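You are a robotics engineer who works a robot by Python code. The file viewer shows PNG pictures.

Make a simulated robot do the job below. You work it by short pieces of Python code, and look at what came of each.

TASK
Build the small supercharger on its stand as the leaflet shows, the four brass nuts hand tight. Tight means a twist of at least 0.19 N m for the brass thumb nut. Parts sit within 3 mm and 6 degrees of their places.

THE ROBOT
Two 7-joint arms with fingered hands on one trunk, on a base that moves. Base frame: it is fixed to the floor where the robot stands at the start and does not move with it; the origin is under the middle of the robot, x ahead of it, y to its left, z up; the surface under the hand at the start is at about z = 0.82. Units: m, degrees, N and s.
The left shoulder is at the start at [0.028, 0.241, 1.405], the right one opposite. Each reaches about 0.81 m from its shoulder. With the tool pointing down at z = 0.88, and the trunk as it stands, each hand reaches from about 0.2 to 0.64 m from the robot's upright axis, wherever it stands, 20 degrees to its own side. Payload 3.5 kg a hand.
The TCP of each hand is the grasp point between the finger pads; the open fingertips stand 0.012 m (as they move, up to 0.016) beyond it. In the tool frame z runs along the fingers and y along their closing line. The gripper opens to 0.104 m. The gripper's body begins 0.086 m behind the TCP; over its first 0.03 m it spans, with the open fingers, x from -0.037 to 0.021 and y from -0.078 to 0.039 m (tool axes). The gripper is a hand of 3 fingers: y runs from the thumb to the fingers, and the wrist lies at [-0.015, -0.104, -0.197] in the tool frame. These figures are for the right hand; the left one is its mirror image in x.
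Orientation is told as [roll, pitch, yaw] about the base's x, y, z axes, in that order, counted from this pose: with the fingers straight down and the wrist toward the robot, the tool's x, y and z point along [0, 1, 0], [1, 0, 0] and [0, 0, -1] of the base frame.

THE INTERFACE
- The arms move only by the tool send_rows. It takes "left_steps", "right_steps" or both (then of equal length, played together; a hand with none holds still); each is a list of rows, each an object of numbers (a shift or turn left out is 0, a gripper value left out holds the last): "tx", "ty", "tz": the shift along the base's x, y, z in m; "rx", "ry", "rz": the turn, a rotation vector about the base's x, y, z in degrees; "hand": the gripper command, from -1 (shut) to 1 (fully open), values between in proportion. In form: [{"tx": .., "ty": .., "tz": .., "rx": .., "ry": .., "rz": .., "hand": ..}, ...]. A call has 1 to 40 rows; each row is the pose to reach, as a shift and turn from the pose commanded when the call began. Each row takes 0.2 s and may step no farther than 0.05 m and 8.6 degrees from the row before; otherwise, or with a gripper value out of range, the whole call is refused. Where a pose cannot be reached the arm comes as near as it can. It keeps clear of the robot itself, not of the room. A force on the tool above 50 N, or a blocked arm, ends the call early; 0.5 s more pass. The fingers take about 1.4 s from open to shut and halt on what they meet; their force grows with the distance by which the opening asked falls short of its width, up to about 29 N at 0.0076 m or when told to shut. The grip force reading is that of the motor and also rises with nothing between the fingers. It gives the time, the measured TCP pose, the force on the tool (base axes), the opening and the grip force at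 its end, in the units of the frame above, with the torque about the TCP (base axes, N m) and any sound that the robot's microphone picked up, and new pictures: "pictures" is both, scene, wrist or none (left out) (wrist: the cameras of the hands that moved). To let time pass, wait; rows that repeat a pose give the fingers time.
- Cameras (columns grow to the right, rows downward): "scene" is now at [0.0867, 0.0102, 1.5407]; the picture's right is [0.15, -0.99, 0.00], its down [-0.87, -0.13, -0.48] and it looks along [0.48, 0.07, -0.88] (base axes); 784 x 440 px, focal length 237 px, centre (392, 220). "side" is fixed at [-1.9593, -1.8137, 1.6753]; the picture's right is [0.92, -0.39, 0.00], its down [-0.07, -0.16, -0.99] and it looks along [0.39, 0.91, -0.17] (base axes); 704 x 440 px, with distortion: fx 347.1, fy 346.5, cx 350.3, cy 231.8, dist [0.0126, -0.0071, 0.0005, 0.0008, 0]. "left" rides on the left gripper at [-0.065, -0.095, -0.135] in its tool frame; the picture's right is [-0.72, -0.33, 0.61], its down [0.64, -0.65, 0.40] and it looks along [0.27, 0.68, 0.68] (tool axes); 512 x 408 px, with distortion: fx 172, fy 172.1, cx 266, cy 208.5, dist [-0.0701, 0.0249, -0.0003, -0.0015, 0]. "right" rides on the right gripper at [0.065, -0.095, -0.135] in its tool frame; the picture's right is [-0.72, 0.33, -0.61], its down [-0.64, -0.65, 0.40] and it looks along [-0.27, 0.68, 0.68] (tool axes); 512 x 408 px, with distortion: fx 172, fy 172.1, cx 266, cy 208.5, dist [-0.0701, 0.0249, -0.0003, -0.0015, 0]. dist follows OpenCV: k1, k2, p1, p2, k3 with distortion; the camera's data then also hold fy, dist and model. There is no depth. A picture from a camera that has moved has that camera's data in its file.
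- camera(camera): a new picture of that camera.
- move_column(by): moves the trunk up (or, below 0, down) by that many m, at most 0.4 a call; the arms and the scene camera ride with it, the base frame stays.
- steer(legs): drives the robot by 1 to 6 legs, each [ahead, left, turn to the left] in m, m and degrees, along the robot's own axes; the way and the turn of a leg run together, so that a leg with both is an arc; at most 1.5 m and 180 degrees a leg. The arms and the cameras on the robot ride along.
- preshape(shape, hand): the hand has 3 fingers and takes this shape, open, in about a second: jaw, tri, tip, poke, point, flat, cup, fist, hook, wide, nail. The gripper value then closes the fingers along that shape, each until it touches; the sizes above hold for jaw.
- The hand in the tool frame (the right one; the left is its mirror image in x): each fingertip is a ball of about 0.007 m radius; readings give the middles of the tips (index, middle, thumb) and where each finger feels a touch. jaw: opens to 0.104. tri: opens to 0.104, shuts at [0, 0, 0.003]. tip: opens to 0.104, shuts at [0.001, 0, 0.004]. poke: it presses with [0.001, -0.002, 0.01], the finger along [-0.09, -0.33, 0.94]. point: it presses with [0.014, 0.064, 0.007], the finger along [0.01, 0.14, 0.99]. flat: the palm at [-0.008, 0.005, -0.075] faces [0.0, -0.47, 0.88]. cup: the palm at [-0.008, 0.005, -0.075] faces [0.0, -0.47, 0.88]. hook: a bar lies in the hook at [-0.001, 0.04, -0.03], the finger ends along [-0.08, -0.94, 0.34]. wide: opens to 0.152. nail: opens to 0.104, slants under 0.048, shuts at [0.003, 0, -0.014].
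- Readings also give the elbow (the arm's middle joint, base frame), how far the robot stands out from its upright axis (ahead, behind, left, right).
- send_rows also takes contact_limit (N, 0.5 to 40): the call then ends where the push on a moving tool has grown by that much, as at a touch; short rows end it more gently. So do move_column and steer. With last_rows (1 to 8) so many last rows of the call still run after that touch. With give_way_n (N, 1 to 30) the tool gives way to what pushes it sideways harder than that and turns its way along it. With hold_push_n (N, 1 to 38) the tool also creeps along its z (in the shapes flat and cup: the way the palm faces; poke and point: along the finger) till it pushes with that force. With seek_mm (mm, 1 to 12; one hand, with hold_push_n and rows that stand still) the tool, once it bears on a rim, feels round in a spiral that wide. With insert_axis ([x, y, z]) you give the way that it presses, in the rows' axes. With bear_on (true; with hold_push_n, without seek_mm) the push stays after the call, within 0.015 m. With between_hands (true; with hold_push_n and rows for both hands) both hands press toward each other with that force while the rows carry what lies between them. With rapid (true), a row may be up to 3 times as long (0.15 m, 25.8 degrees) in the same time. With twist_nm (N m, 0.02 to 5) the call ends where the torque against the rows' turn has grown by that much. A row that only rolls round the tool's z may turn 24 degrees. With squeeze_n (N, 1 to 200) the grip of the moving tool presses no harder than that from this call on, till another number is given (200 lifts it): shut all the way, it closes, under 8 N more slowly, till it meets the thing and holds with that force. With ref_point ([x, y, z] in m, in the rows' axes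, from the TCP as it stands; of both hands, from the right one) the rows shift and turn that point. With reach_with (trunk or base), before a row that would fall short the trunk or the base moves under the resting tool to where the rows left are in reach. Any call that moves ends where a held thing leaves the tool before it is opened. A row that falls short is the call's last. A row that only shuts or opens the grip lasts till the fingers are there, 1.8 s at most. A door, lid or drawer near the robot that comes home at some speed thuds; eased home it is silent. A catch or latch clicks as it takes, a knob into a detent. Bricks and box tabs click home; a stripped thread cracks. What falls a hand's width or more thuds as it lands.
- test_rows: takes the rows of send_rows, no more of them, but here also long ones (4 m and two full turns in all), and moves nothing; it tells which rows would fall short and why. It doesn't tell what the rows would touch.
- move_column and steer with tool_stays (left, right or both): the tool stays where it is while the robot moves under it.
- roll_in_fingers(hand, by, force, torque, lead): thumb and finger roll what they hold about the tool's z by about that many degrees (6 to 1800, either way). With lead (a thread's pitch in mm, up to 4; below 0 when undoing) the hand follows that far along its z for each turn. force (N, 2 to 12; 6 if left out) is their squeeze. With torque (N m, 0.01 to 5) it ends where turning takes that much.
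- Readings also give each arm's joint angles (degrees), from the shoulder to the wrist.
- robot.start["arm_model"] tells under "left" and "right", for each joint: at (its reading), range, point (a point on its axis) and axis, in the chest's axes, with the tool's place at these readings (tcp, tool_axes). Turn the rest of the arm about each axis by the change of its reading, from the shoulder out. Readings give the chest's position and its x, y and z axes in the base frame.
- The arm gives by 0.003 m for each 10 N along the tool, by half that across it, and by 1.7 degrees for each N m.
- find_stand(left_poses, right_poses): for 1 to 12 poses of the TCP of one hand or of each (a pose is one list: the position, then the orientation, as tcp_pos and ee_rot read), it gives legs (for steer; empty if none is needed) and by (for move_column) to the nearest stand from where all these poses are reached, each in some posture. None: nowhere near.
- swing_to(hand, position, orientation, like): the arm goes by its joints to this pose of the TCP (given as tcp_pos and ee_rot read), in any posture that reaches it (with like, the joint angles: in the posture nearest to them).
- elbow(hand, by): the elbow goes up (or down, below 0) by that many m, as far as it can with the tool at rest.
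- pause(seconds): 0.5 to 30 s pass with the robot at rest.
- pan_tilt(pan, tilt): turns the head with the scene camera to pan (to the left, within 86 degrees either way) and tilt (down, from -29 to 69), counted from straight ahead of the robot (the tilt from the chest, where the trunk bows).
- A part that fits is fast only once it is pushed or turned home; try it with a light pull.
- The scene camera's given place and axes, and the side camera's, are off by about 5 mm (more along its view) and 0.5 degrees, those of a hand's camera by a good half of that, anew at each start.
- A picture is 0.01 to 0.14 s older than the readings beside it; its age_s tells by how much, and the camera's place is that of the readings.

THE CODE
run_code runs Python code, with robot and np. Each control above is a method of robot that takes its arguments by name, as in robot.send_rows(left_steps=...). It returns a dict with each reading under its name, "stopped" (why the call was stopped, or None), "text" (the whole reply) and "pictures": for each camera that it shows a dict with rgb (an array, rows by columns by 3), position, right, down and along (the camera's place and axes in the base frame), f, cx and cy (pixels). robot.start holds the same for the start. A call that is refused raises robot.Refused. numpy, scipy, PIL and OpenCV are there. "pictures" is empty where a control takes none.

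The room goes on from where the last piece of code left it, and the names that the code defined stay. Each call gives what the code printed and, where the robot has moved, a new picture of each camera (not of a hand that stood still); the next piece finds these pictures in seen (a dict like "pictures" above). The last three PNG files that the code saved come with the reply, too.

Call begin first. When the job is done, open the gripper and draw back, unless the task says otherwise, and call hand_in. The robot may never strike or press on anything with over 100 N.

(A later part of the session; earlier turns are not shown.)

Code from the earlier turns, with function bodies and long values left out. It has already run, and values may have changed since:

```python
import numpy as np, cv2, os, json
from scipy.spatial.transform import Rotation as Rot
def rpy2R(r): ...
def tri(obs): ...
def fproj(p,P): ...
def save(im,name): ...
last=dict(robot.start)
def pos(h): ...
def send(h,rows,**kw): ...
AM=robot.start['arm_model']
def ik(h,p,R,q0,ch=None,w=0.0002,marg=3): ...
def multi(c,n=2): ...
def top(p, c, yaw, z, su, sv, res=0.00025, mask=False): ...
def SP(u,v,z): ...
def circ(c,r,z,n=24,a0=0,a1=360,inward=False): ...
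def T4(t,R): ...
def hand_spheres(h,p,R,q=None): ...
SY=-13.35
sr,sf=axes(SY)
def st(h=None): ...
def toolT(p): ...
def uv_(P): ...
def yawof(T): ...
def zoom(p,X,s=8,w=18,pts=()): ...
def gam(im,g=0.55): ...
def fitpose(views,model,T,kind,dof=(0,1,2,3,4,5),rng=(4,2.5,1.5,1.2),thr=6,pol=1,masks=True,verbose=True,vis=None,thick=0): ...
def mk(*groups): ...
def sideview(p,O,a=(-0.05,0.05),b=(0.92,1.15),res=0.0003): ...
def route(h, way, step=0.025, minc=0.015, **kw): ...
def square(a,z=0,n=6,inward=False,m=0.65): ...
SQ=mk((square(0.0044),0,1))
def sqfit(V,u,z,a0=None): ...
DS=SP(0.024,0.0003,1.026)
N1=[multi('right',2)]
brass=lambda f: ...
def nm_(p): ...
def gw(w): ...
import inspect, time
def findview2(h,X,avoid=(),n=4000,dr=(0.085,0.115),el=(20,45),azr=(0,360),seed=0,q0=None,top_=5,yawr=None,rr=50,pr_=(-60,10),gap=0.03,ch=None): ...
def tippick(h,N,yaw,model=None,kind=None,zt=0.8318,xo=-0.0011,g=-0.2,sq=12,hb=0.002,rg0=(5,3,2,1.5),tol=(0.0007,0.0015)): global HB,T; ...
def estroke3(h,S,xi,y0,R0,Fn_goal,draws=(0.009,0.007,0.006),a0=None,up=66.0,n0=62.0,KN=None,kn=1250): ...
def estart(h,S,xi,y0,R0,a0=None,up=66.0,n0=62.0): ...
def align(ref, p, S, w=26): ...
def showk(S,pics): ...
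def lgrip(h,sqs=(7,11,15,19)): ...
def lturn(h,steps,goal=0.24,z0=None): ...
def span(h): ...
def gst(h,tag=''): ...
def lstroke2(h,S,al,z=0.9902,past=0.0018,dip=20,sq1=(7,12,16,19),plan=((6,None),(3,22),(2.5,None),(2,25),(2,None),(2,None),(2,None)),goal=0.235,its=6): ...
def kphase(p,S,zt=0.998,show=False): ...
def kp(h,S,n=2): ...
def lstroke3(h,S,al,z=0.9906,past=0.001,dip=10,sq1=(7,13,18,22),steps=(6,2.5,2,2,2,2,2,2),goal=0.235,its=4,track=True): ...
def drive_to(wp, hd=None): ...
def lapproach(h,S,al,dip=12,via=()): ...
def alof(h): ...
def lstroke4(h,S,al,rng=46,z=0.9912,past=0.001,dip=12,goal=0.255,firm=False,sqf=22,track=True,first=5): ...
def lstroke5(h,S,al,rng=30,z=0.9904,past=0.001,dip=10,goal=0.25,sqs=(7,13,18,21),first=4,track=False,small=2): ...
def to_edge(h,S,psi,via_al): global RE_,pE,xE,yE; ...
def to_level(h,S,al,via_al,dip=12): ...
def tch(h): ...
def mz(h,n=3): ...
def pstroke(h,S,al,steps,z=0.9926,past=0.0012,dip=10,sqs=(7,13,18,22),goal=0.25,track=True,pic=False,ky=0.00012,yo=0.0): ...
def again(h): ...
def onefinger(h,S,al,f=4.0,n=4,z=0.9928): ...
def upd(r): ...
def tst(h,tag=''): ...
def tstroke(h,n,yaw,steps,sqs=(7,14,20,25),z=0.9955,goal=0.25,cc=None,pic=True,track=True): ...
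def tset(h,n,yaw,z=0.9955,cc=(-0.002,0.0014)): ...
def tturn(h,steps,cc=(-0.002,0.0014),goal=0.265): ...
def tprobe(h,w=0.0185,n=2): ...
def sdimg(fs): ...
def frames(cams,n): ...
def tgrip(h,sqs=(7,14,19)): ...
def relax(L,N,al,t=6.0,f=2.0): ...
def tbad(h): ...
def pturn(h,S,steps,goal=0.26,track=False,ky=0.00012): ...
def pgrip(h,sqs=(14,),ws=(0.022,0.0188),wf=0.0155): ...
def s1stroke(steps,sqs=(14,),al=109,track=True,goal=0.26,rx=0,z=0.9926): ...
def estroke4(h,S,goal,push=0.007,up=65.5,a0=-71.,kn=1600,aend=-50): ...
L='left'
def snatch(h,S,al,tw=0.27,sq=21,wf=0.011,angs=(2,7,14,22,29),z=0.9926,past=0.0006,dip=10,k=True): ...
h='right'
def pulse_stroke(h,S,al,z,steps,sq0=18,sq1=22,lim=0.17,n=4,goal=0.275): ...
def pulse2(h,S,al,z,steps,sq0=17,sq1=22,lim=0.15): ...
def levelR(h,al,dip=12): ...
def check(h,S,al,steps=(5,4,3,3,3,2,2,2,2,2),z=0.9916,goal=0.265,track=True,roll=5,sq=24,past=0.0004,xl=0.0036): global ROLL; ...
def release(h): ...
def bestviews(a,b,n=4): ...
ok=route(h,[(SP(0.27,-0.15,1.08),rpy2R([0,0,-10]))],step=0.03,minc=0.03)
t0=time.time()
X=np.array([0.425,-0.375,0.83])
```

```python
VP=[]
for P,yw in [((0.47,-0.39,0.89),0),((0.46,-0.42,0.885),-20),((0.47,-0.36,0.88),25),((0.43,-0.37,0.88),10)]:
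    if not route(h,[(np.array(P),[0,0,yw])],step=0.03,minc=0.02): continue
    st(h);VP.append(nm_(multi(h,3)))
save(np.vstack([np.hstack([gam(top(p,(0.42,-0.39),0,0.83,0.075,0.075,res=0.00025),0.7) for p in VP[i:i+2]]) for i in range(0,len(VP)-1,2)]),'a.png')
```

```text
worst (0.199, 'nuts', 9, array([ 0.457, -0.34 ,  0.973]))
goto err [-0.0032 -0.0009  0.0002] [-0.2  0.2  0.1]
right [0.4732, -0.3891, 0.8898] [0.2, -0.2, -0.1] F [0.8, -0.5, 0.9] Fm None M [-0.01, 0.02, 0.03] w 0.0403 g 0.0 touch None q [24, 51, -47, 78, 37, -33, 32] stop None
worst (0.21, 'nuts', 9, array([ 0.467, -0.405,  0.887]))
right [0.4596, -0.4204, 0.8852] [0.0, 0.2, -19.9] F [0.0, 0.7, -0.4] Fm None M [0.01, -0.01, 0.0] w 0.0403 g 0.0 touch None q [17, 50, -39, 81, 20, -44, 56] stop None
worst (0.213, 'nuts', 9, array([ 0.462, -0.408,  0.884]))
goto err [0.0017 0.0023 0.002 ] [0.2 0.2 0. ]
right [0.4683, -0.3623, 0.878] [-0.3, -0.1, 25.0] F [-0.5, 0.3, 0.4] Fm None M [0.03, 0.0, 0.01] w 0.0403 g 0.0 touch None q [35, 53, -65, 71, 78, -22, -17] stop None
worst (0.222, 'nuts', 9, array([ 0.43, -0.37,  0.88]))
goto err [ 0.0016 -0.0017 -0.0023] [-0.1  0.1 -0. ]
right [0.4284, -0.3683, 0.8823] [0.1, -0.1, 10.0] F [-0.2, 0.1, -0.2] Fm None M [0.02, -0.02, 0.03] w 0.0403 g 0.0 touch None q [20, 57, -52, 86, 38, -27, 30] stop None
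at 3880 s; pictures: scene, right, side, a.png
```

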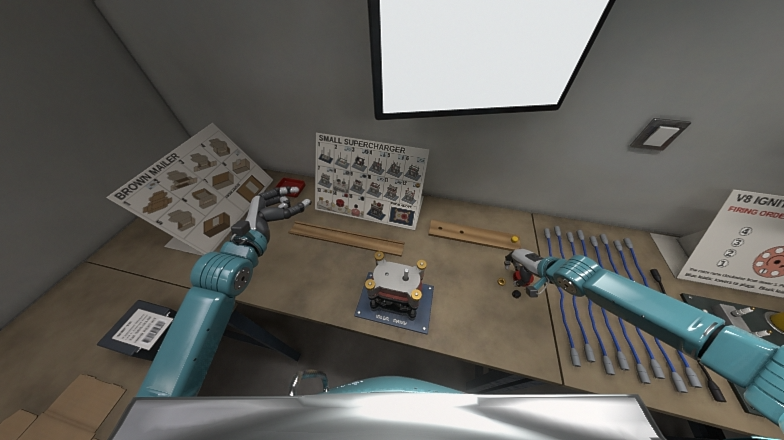

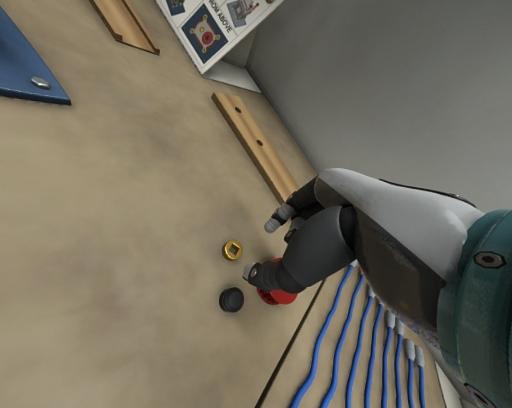

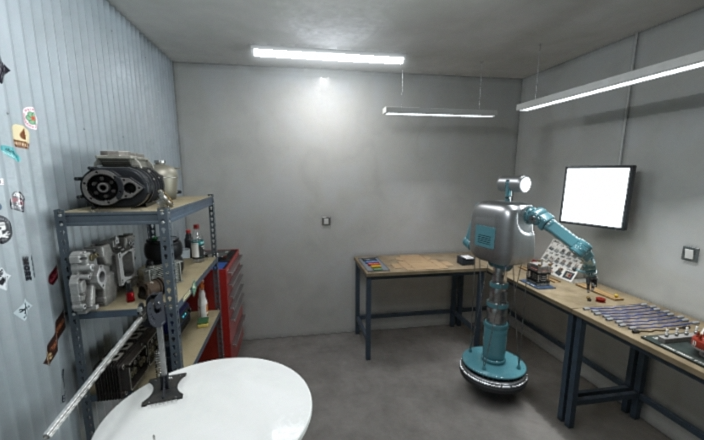

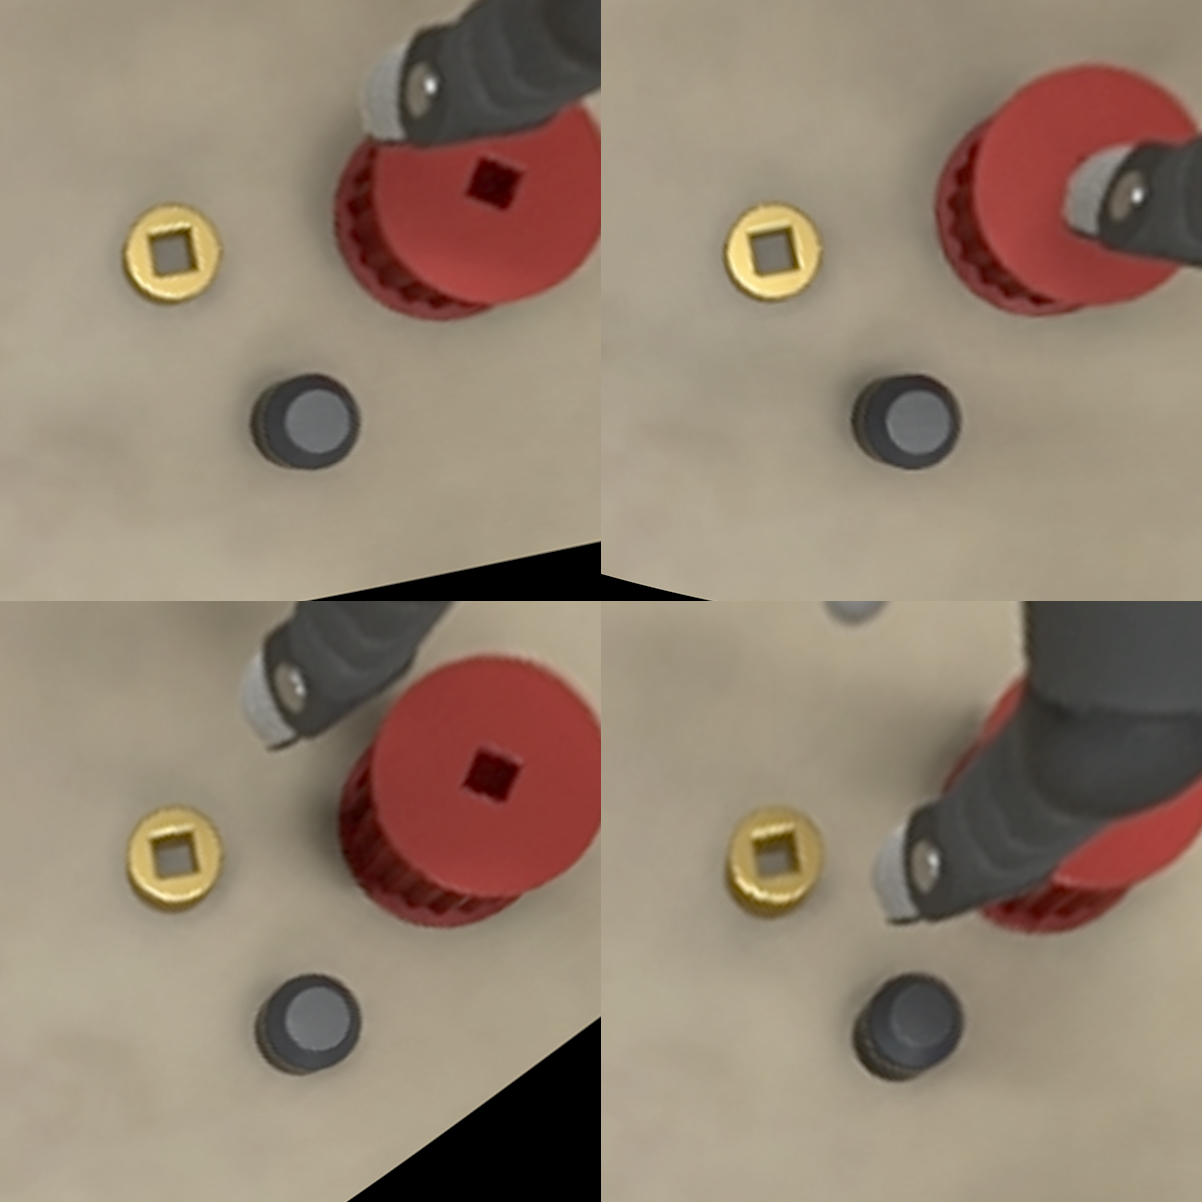

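```python
c0=np.array([0.42+(300-253)*0.00025,-0.39+(300-172)*0.00025,0.83]);print(c0)
ims=[top(p,c0,0,0.83,0.016,0.016,res=0.00008) for p in VP]
SPO=mk(([circ((0,0),0.012,-0.005,n=36)],0.009,1))
Tsp=fitpose(VP+[nm_(p) for p in N1[1:3]],SPO,T4(c0,np.eye(3)),brass,dof=(0,1,2),rng=(3,2,1.5,1.2),thr=4)
ims2=[sideview(nm_(p),Tsp[:3,3],a=(-0.016,0.016),b=(0.812,0.844),res=0.00008)[:400,:400] for p in [VP[3]]+N1[1:4]]
save(np.vstack([np.hstack([i[:400,:400] for i in ims]),np.hstack(ims2)]),'a.png')
```

```text
[ 0.4317 -0.358   0.83  ]
pos [ 0.4331 -0.3589  0.8295] yaw 90.00 tilt(x,y) 0.00 0.00 uv [323.5 137.8] n [14, 13, 9, 10, 12, 12] mad 0.19 sd [0.13 0.07 0.21]
at 3880 s; pictures: a.png
```

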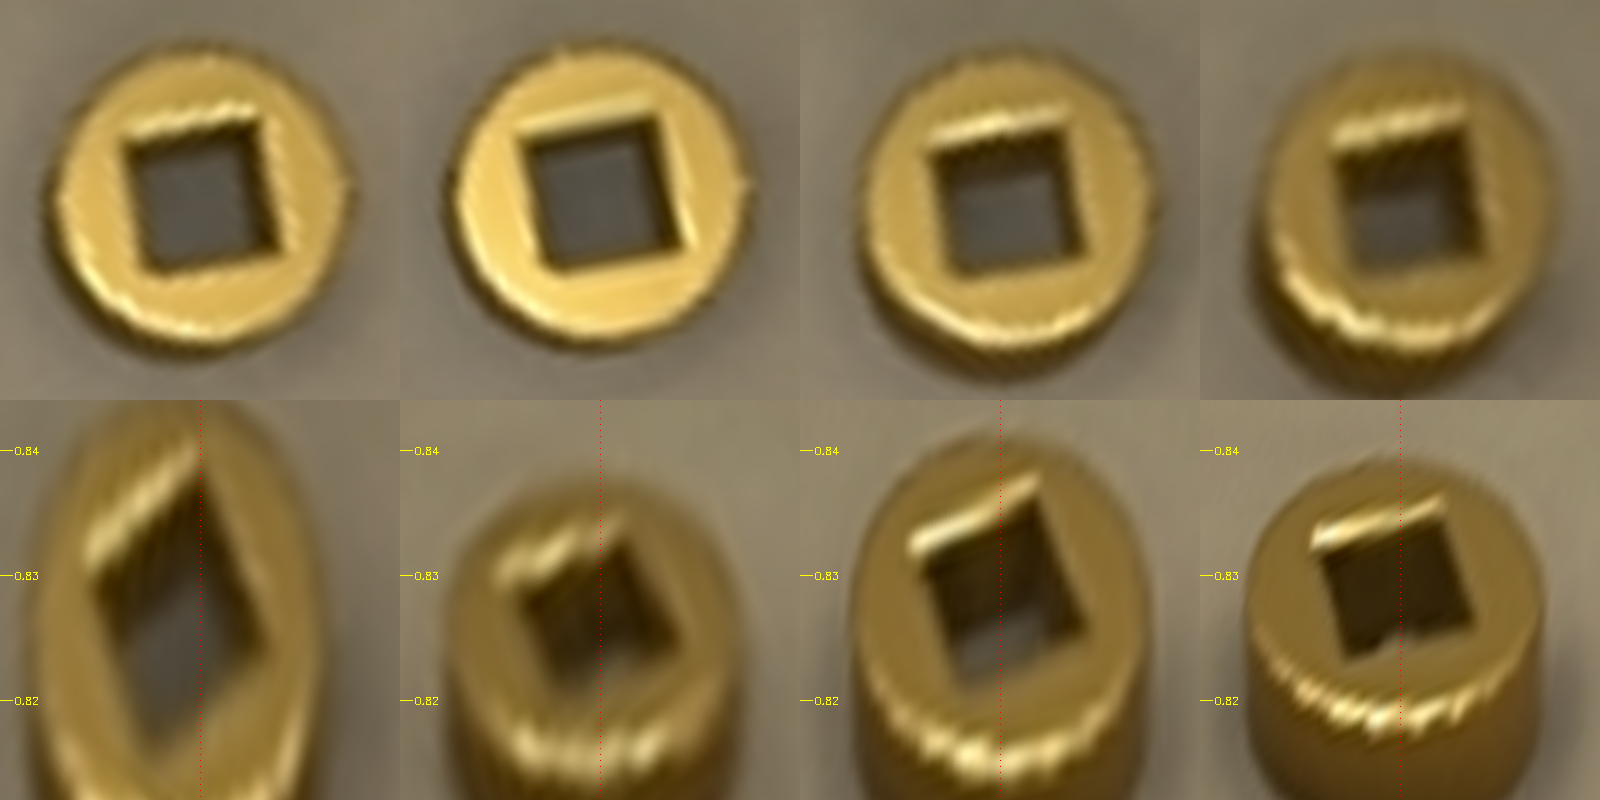

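```python
def sqh(a,z=0): return mk((square(a,z,n=7,inward=True,m=0.7),0,1))
for a in (0.005,0.0053,0.0056):
    for V_ in (VP[:3],VP[:1],VP[1:2],VP[2:3]):
        t=fitpose(V_,sqh(a),T4(np.r_[c0[:2],0.829],Rot.from_euler('z',10,degrees=True).as_matrix()),brass,dof=(0,1,5),rng=(1.5,1.2,1.0),thr=4,verbose=False)
        print(a,t[:3,3].round(4),np.degrees(np.arctan2(t[1,0],t[0,0])).round(1))
```

```text
0.005 [ 0.4322 -0.3583  0.829 ] 10.7
0.005 [ 0.4322 -0.3582  0.829 ] 10.9
0.005 [ 0.4324 -0.3581  0.829 ] 10.0
0.005 [ 0.4319 -0.3586  0.829 ] 9.5
0.0053 [ 0.4322 -0.3582  0.829 ] 10.5
0.0053 [ 0.4322 -0.3582  0.829 ] 10.9
0.0053 [ 0.4323 -0.3582  0.829 ] 10.2
0.0053 [ 0.4319 -0.3586  0.829 ] 9.7
0.0056 [ 0.4322 -0.3583  0.829 ] 10.6
0.0056 [ 0.4322 -0.3582  0.829 ] 10.7
0.0056 [ 0.4324 -0.3582  0.829 ] 10.2
0.0056 [ 0.4319 -0.3586  0.829 ] 9.5
at 3880 s; pictures: none, as the robot has not moved
```

```python
CS=np.array([0.4322,-0.3582,0.8295]);print(DS)
q0=np.array(last[h+'_joint angles'])
for y1 in (-20,-10,0,10,25,35):
    q,e=ik(h,np.r_[CS[:2],0.8315],rpy2R([0,0,y1]),q0);print('pick',y1,q.round(),round(e,4))
for y2 in (-10,1,12,25,46,56,66):
  for z in (1.05,0.993):
    q,e=ik(h,np.r_[DS[:2],z],rpy2R([0,0,y2]),np.array([50,45,-55,105,70,-70,0.]));print('place',y2,z,q.round(),round(e,4))
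```

```text
[ 0.3685 -0.0358  1.026 ]
pick -20 [ 12.  39. -38.  80.   5. -45.  64.] 0.0
pick -10 [ 12.  42. -40.  79.  12. -37.  53.] 0.0
pick 0 [ 15.  46. -45.  77.  22. -30.  41.] 0.0
pick 10 [ 21.  49. -54.  74.  36. -22.  26.] 0.0
pick 25 [ 23.  49. -54.  68.  76. -21. -25.] 0.0
pick 35 [ 22.  46. -46.  62.  90. -29. -52.] 0.0
place -10 1.05 [  46.   18.  -76.  119.   11. -109.   87.] 0.0
place -10 0.993 [  38.   18.  -76.  112.    3. -100.   85.] 0.0
place 1 1.05 [  39.   20.  -69.  121.    8. -102.   71.] 0.0
place 1 0.993 [ 32.  20. -69. 114.   1. -93.  69.] 0.0
place 12 1.05 [ 45.  26. -74. 123.  16. -93.  68.] 0.0
place 12 0.993 [ 35.  25. -71. 116.   7. -85.  64.] 0.0
place 25 1.05 [ 40.  28. -66. 123.  19. -85.  51.] 0.0
place 25 0.993 [ 31.  27. -65. 116.  12. -76.  47.] 0.0
place 46 1.05 [ 41.  32. -64. 121.  34. -72.  28.] 0.0
place 46 0.993 [ 35.  31. -65. 114.  29. -64.  25.] 0.0
place 56 1.05 [ 43.  33. -63. 118.  43. -68.  16.] 0.0
place 56 0.993 [ 36.  32. -64. 111.  38. -61.  11.] 0.0
place 66 1.05 [ 44.  34. -63. 115.  53. -65.   2.] 0.0
place 66 0.993 [ 39.  33. -65. 108.  49. -58.  -2.] 0.0
at 3880 s; pictures: none, as the robot has not moved
```

```python
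av=[]
for z in (1.07,1.03,0.993):
    P=np.r_[DS[:2],z];R=rpy2R([0,0,56]);q,e=ik(h,P,R,np.array([43,33,-63,118,43,-68,16.]));av+=hand_spheres(h,P,R,q)
for z in (1.05,1.0):
    P=SP(-0.0245,0,z);R=rpy2R([0,0,56]);q,e=ik(h,P,R,np.array([43,33,-63,118,43,-68,16.]));av+=hand_spheres(h,P,R,q)
t0=time.time()
outL=findview2(L,SP(0.01,0,1.015),avoid=av,n=5000,dr=(0.11,0.16),el=(10,35),azr=(40,150),rr=80,pr_=(-80,20),yawr=(-110,60),top_=8,gap=0.025)
print(time.time()-t0,last['left_joint angles'])
```

```text
[1436  808  359    2    1    0    0]
0.157 [0.349 0.104 0.926] [-16.  -4.  10.] [ -7.  20. -36. 115. -14. -60.  60.] [387.  76.] 0.028 cam uv [-0.043 -0.138  1.068] el 20 az 146
3.9945807456970215 [-5.2, 20.3, -3.9, 119.3, 12.8, -27.9, 91.4]
at 3880 s; pictures: none, as the robot has not moved
```

```python
av=[]
for z in (1.06,1.03,0.993):
    P=np.r_[DS[:2],z];R=rpy2R([0,0,56]);q,e=ik(h,P,R,np.array([43,33,-63,118,43,-68,16.]));av+=hand_spheres(h,P,R,q)
t0=time.time()
outL=findview2(L,SP(0.024,0,1.02),avoid=av,n=14000,dr=(0.10,0.17),el=(5,35),azr=(30,130),rr=85,pr_=(-80,20),yawr=(-130,60),top_=10,gap=0.025)
print(time.time()-t0)
```

```text
[3671 2101  918   54   54    0    0]
0.11 [0.48  0.041 1.047] [ -2. -61. -23.] [ -4.   1. -19.  94. -32.  11.  33.] [452. 162.] 0.023 cam uv [-0.047 -0.083  1.032] el 6 az 126
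0.112 [0.513 0.    1.052] [ 30. -44. -67.] [ 28.  25. -56.  91. -29.  -6.  44.] [442.  81.] 0.026 cam uv [-0.076 -0.042  1.049] el 15 az 100
0.114 [ 0.501 -0.037  1.009] [ 15. -34. -74.] [ 53.  24. -85.  77. -26.   6.  69.] [382. 113.] 0.027 cam uv [-0.084 -0.024  1.051] el 16 az 89
0.126 [0.509 0.002 1.058] [ 34. -49. -77.] [ 23.  22. -46.  87. -36.  11.  45.] [423.  87.] 0.021 cam uv [-0.094 -0.041  1.036] el 7 az 96
0.128 [ 0.492 -0.016  1.06 ] [ -4. -55. -51.] [ 27.  24. -51.  84. -27.  15.  63.] [451. 210.] 0.044 cam uv [-0.085 -0.051  1.065] el 20 az 102
0.13 [0.476 0.034 1.032] [ 11. -45. -43.] [ 14.  25. -46. 101. -26. -15.  45.] [401. 144.] 0.024 cam uv [-0.066 -0.088  1.051] el 14 az 121
0.124 [0.512 0.034 1.005] [ 16. -24. -52.] [ 39.  29. -66.  93.  11. -29.  23.] [435.  52.] 0.032 cam uv [-0.082 -0.042  1.07 ] el 24 az 98
0.136 [0.48  0.025 1.041] [-19. -60. -26.] [  8.  16. -31.  86. -24.  19.  50.] [433. 190.] 0.02 cam uv [-0.084 -0.082  1.034] el 6 az 114
0.14 [0.456 0.09  0.961] [-11. -30. -11.] [  4.  23. -38. 100. -20. -27.  53.] [456.  63.] 0.038 cam uv [-0.075 -0.097  1.039] el 8 az 121
0.132 [0.481 0.058 1.006] [ 16. -22. -42.] [ 26.  28. -55. 104.   0. -43.  25.] [397.  85.] 0.026 cam uv [-0.07  -0.074  1.076] el 25 az 115
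22.82257890701294
at 3880 s; pictures: none, as the robot has not moved
```

```python
o=outL[4];PLv,RLv=o[2],o[3]
ok=route(L,[(PLv-sr*0.10+[0,0,0.06],RLv),(PLv,RLv)],step=0.03,minc=0.025);st(L)
pl=nm_(multi(L,3))
save(np.hstack([gam(zoom(pl,DS,s=10,w=45),0.7),cv2.resize(gam(top(pl,DS,SY,1.026,0.012,0.012,0.00003),0.7),(900,900))]),'a.png')
```

```text
worst (0.044, 'nuts', 3, array([ 0.492, -0.016,  1.06 ]))
goto err [ 0.0003 -0.0034  0.002 ] [-0.1 -0.1 -0.2]
goto err [-0.0026  0.0007 -0.0025] [0.1 0.  0.3]
left [0.4945, -0.0171, 1.0629] [-4.2, -54.6, -51.5] F [0.0, -0.7, -0.6] Fm None M [0.0, 0.0, -0.01] w 0.0386 g 0.0 touch None q [29, 25, -54, 84, -16, 14, 55] stop None
at 3885 s; pictures: scene, left, side, a.png
```

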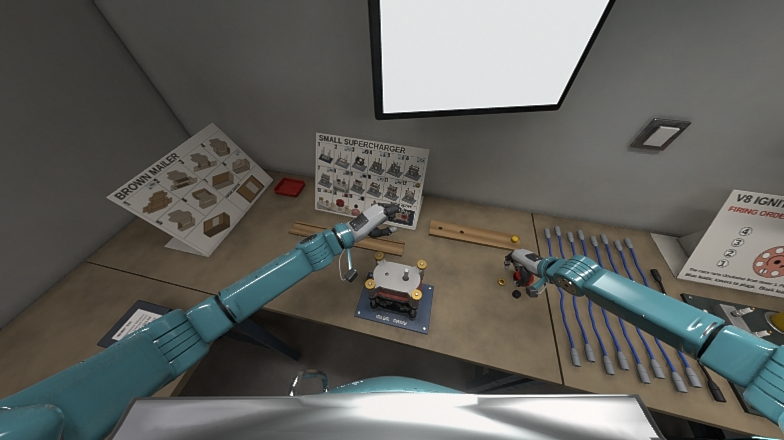

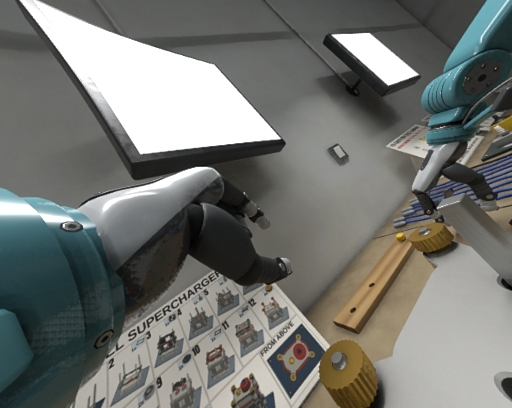

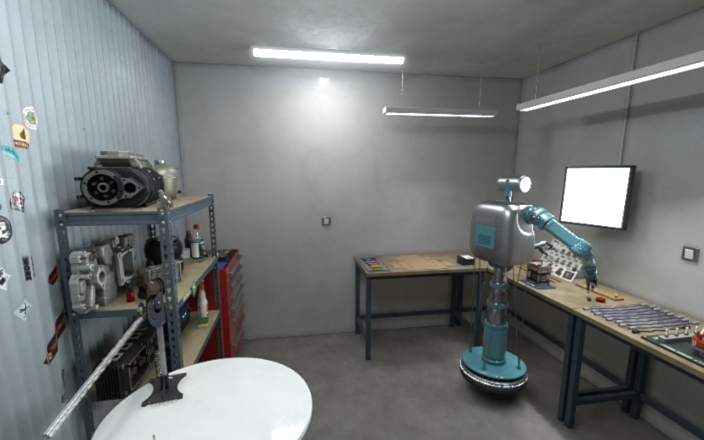

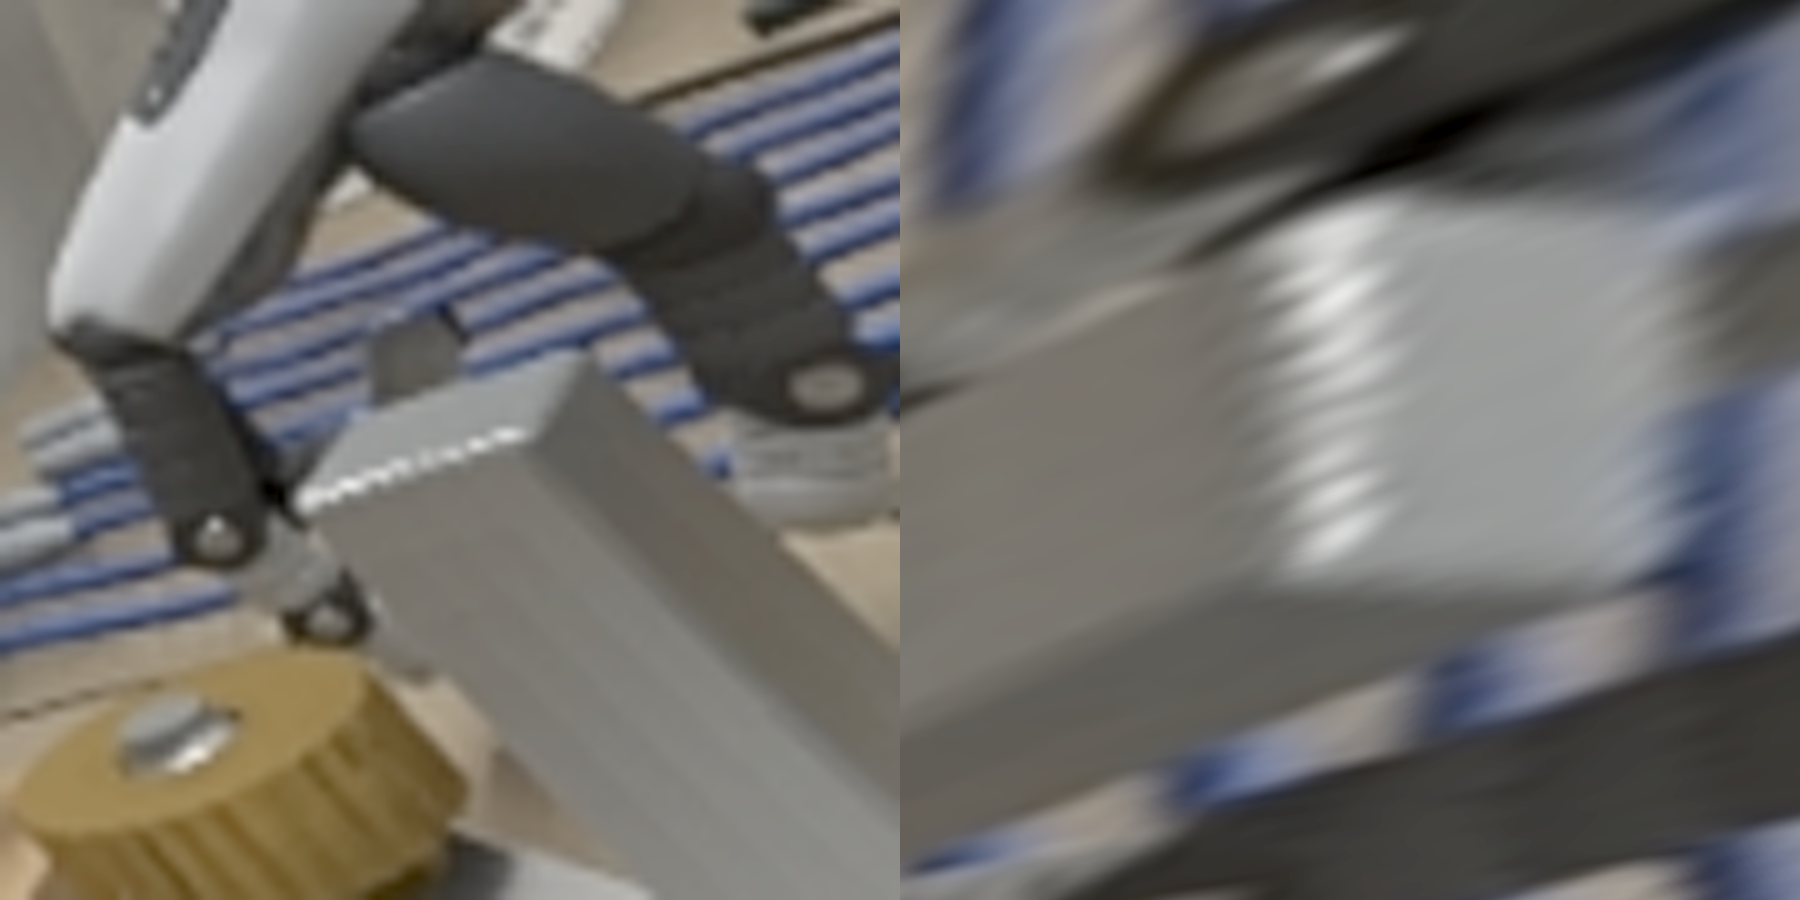

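```python
ok=route(h,[(np.array([0.42,-0.30,1.0]),[0,0,20]),(np.array([0.39,-0.16,1.06]),[0,0,45]),(np.r_[DS[:2],1.05]+sr*0.02,[0,0,56])],step=0.03,minc=0.012);st(h)
pr=nm_(multi(h,3));pl=nm_(multi(L,3))
Td=sqfit([pr],0.024,1.026);print(round(yawof(Td)-SY,1),uv_(Td[:3,3])*1000)
save(np.hstack([gam(zoom(pr,DS,s=10,w=45,pts=SQ[0]@Td[:3,:3].T+Td[:3,3]),0.7),cv2.resize(gam(top(pr,DS,SY,1.026,0.012,0.012,0.00003),0.7),(900,900))]),'a.png')
```

```text
worst (0.031, 'drive', 0, array([ 0.364, -0.055,  1.05 ]))
goto err [ 0.0015 -0.0014 -0.0024] [ 0.1 -0.2  0.3]
right [0.3623, -0.0538, 1.0524] [0.1, 0.2, 55.7] F [-0.3, 0.1, 0.5] Fm None M [0.0, 0.02, -0.01] w 0.0403 g 0.1 touch None q [43, 38, -64, 121, 45, -66, 16] stop None
-3.8 [  25.3547   -0.1526 1026.    ]
at 3889 s; pictures: scene, right, side, a.png
```

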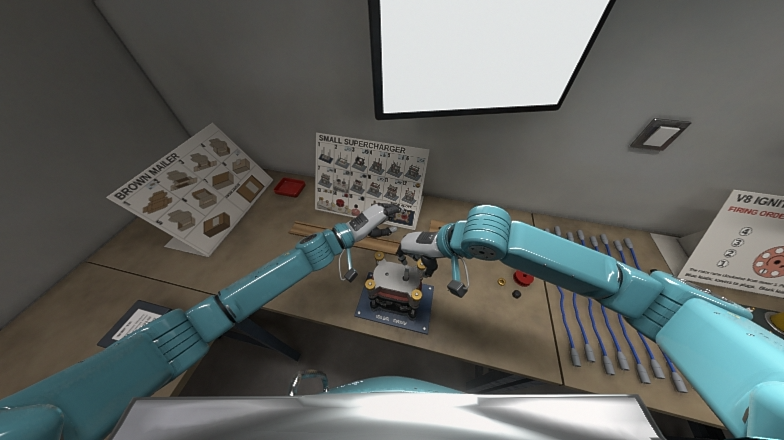

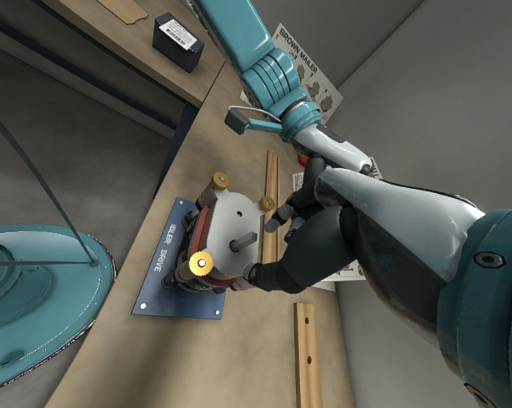

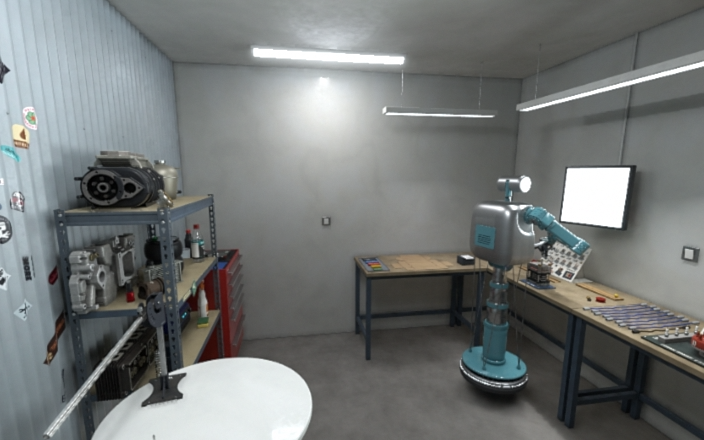

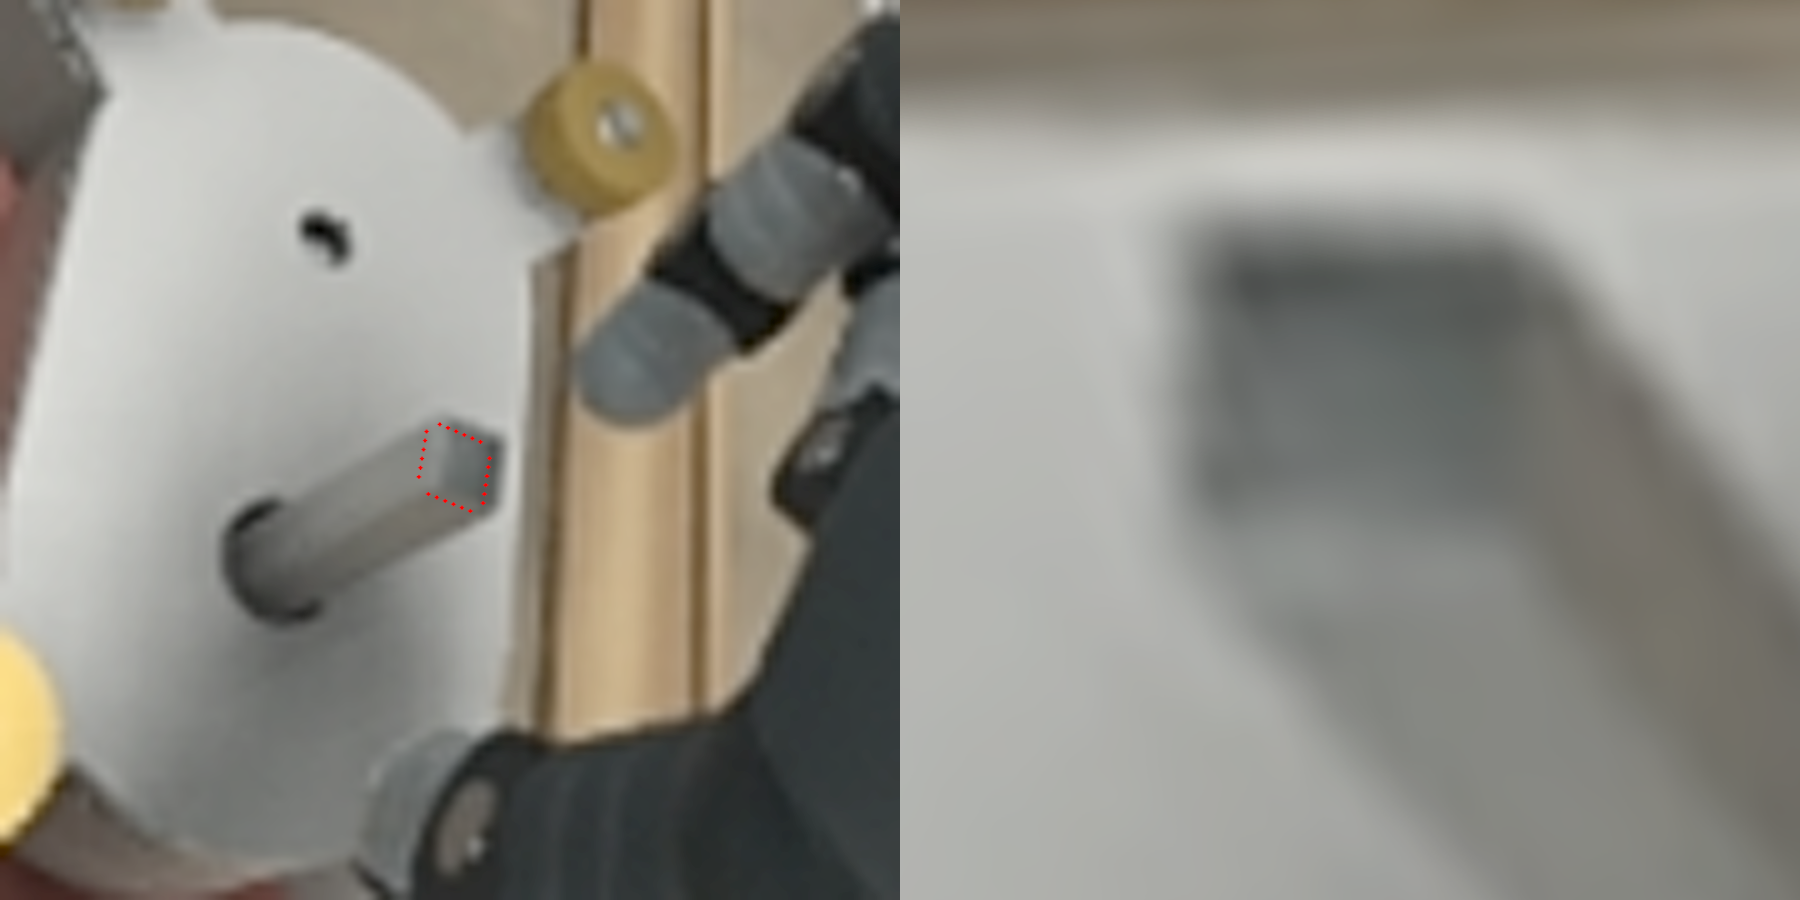

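```python
A=SP(0.024+0.0003,0.0003+0.0013,1.026);B=DS+sr*(1480-1350)*0.0267e-3+sf*(450-397)*0.0267e-3
DS2,res=tri([(pr,fproj(pr,np.array([A]))[0]),(pl,fproj(pl,np.array([B]))[0])]);print(DS2,uv_(DS2),res)
ok=route(h,[(np.array([0.39,-0.16,1.06]),[0,0,45]),(np.array([0.42,-0.30,1.0]),[0,0,10]),(np.r_[CS[:2],0.90],[0,0,-10])],step=0.03,minc=0.012);st(h)
upd(robot.preshape(shape='tri',hand=h));send(h,[{'hand':gw(0.040)}]*4);st(h);print(last['right_fingertips'])
```

```text
[ 0.3687 -0.0368  1.027 ] [0.0249 0.0007 1.027 ] [[-0.2, 0.0], [-0.5, -0.0]]
worst (0.049, 'drive', 0, array([ 0.372, -0.089,  1.055]))
goto err [-0.0015  0.0028  0.0024] [-0.1 -0.1  0.2]
right [0.4319, -0.3569, 0.9005] [-0.1, 0.1, -10.0] F [-0.1, -0.3, 0.4] Fm None M [0.0, -0.04, -0.02] w 0.0403 g 0.1 touch None q [17, 54, -46, 95, 17, -46, 60] stop None
right [0.4317, -0.3569, 0.9009] [-0.2, 0.0, -9.9] F [0.0, 0.4, 0.0] Fm [0.03, 0.03, -0.08] M [-0.01, -0.03, 0.02] w 0.0392 g 0.0 touch None q [17, 54, -46, 95, 17, -46, 60] stop None
[[0.01, 0.0289, 0.0037], [-0.0097, 0.0277, 0.0045], [-0.0008, -0.0282, 0.0034]]
at 3897 s; pictures: scene, right, side
```

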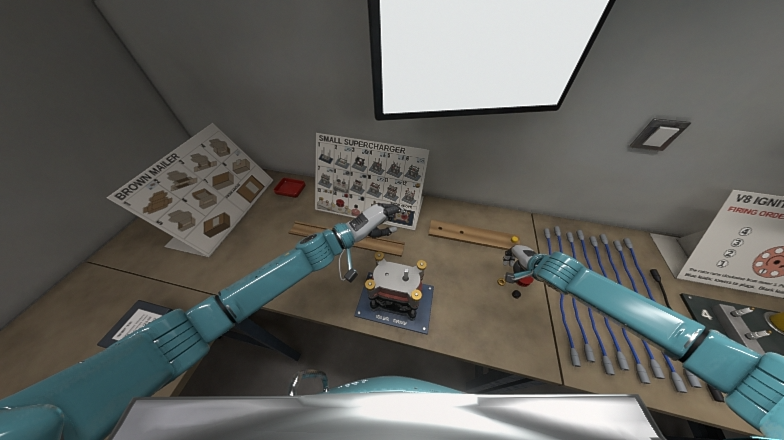

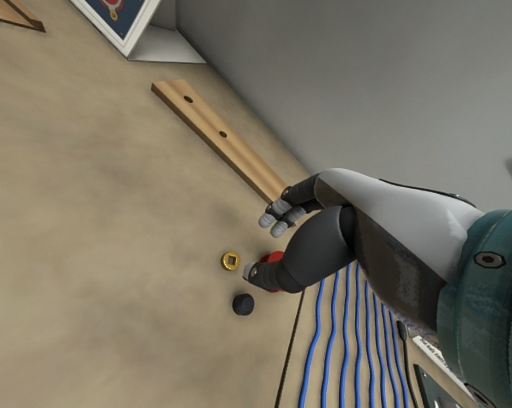

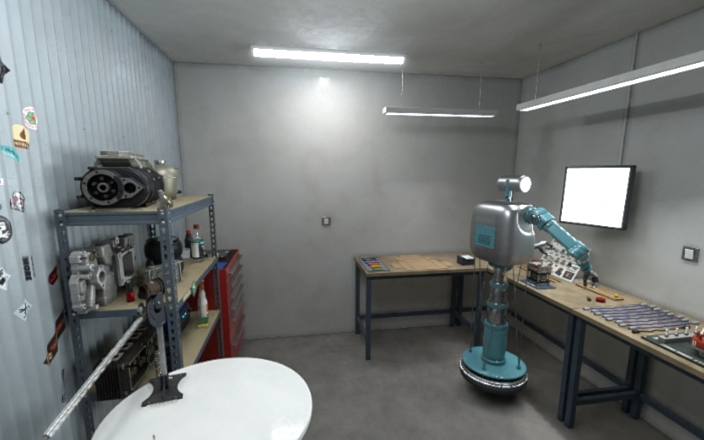

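```python
SPO=mk(([circ((0,0),0.0121,-0.0048,n=40)],0.0085,1))
SPM=mk(([circ((0,0),0.0121,-0.0048,n=40)],0.0085,1),(square(0.0054,-0.0005,n=7,inward=True,m=0.7),0,1))
ok=tippick(h,CS,-10,model=SPO,kind=brass,zt=0.8322,xo=-0.0003,g=gw(0.040),sq=12,hb=0.0025,tol=(0.0008,0.0012)); print(ok)
```

```text
worst (0.17, 'nuts', 9, array([ 0.432, -0.358,  0.872]))
pos [ 0.4342 -0.3604  0.8295] yaw 90.00 tilt(x,y) 0.00 0.00 uv [324.7 139.3] n [10] mad 0.17 sd [0.25 0.26]
in hand [ 1.1 -0.2  4.2] dz -1.5 [-0.4, 1.5, -0.3]
in hand [-0.6  1.7  4.2] dz -1.5 [0.5, -0.6, 0.2]
in hand [ 0.2 -1.   3.7] dz -1.0 [-0.2, 0.7, 0.2]
right [0.4332, -0.3594, 0.8339] [-0.1, -0.1, -9.9] F [0.2, -0.5, 2.2] Fm [0.03, -0.21, 0.4] M [-0.01, 0.01, -0.01] w 0.0131 g 7.9 touch [[0.0077, 0.0102, 0.0045], [-0.0067, 0.009, 0.0039], [0.0015, -0.0115, 0.0045]] q [16, 45, -47, 79, 12, -36, 59] stop None
[[0.01, 0.0149, 0.0051], [-0.0087, 0.0148, 0.0031], [-0.0007, -0.0155, 0.0029]]
right [0.4319, -0.3602, 0.8632] [-0.1, 0.0, -9.9] F [1.3, 0.1, -0.5] Fm None M [0.01, 0.0, -0.02] w 0.0127 g 7.7 touch [[0.0074, 0.0098, 0.0044], [-0.0069, 0.0079, 0.0034], [0.0003, -0.0104, 0.0042]] q [17, 50, -48, 86, 14, -41, 60] stop None
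pos [ 0.4341 -0.3596  0.8662] yaw 90.00 tilt(x,y) 0.00 0.00 uv [324.  138.9] n [12] mad 0.25 sd [0.3  0.22]
[ 0.5733  0.6059 -2.5004]
True
at 3904 s; pictures: scene, right, side, a.png
```

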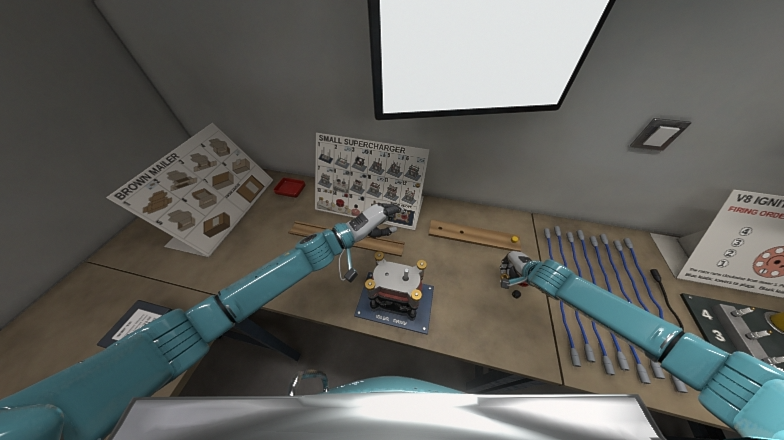

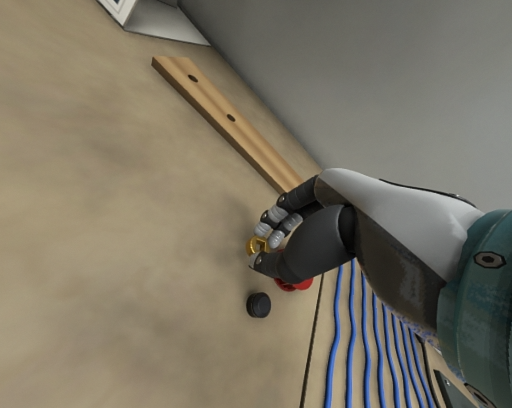

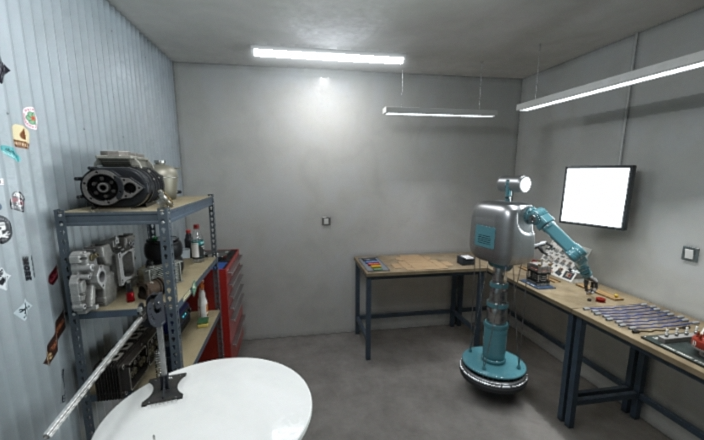

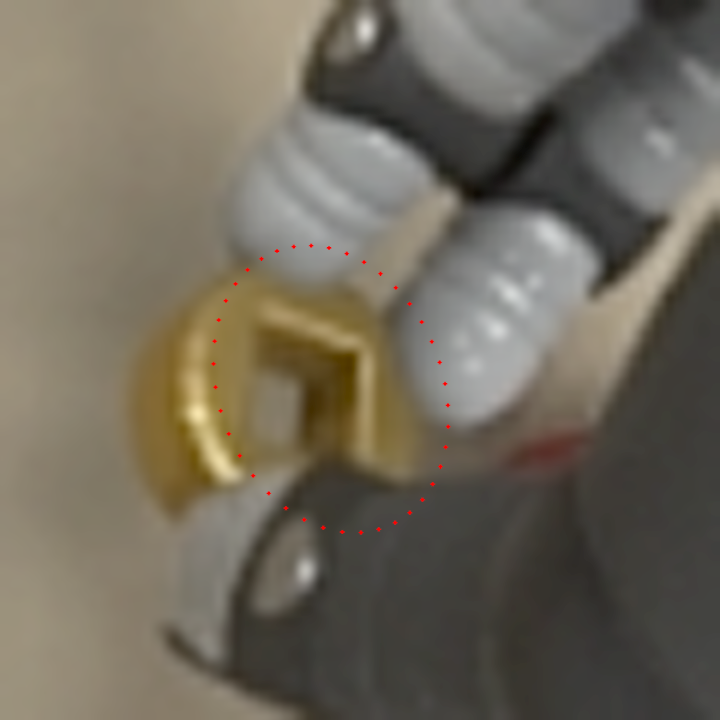

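```python
p=multi(h,3);q=nm_(p);Tt=toolT(p)
def Rz(a): return Rot.from_euler('z',a,degrees=True).as_matrix()
def ang(T): return float(np.degrees(np.arctan2(T[1,0],T[0,0])))
ims=[]
for dz in (-0.001,-0.0025,-0.004):
    T=fitpose([q],SPM,T4(Tt[:3,3]+[0,0,dz],Rz(10.4)),brass,dof=(0,1,5),rng=(2.5,1.5,1.2),thr=5,verbose=True);print((np.linalg.inv(Tt)@T)[:3,3]*1000,ang(T))
    ims.append(gam(zoom(q,T[:3,3],s=12,w=24,pts=np.vstack([e[1] for e in fitpose.obs])@T[:3,:3].T+T[:3,3]),0.7))
save(np.hstack(ims),'a.png');st(h)
```

```text
pos [ 0.4322 -0.361   0.8627] yaw 104.25 tilt(x,y) 0.00 0.00 uv [325.8 137.4] n [14] mad 0.19 sd [0.12 0.16 3.5 ]
[-1.1303 -0.9887  1.0009] 14.24731147037234
pos [ 0.4316 -0.3573  0.8612] yaw 99.24 tilt(x,y) 0.00 0.00 uv [322.3 136. ] n [41] mad 0.32 sd [0.19 0.13 3.09]
[ 2.4551 -2.2304  2.4943] 9.237626830754612
pos [ 0.4326 -0.3582  0.8597] yaw 97.46 tilt(x,y) 0.00 0.00 uv [322.9 137.2] n [43] mad 0.31 sd [0.19 0.12 3.05]
[ 1.7496 -1.0784  3.9964] 7.459472112775263
right [0.4319, -0.3602, 0.8632] [-0.1, 0.0, -9.9] F [1.3, 0.1, -0.5] Fm None M [0.01, 0.0, -0.02] w 0.0127 g 7.7 touch [[0.0074, 0.0098, 0.0044], [-0.0069, 0.0079, 0.0034], [0.0003, -0.0104, 0.0042]] q [17, 50, -48, 86, 14, -41, 60] stop None
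at 3904 s; pictures: a.png
```

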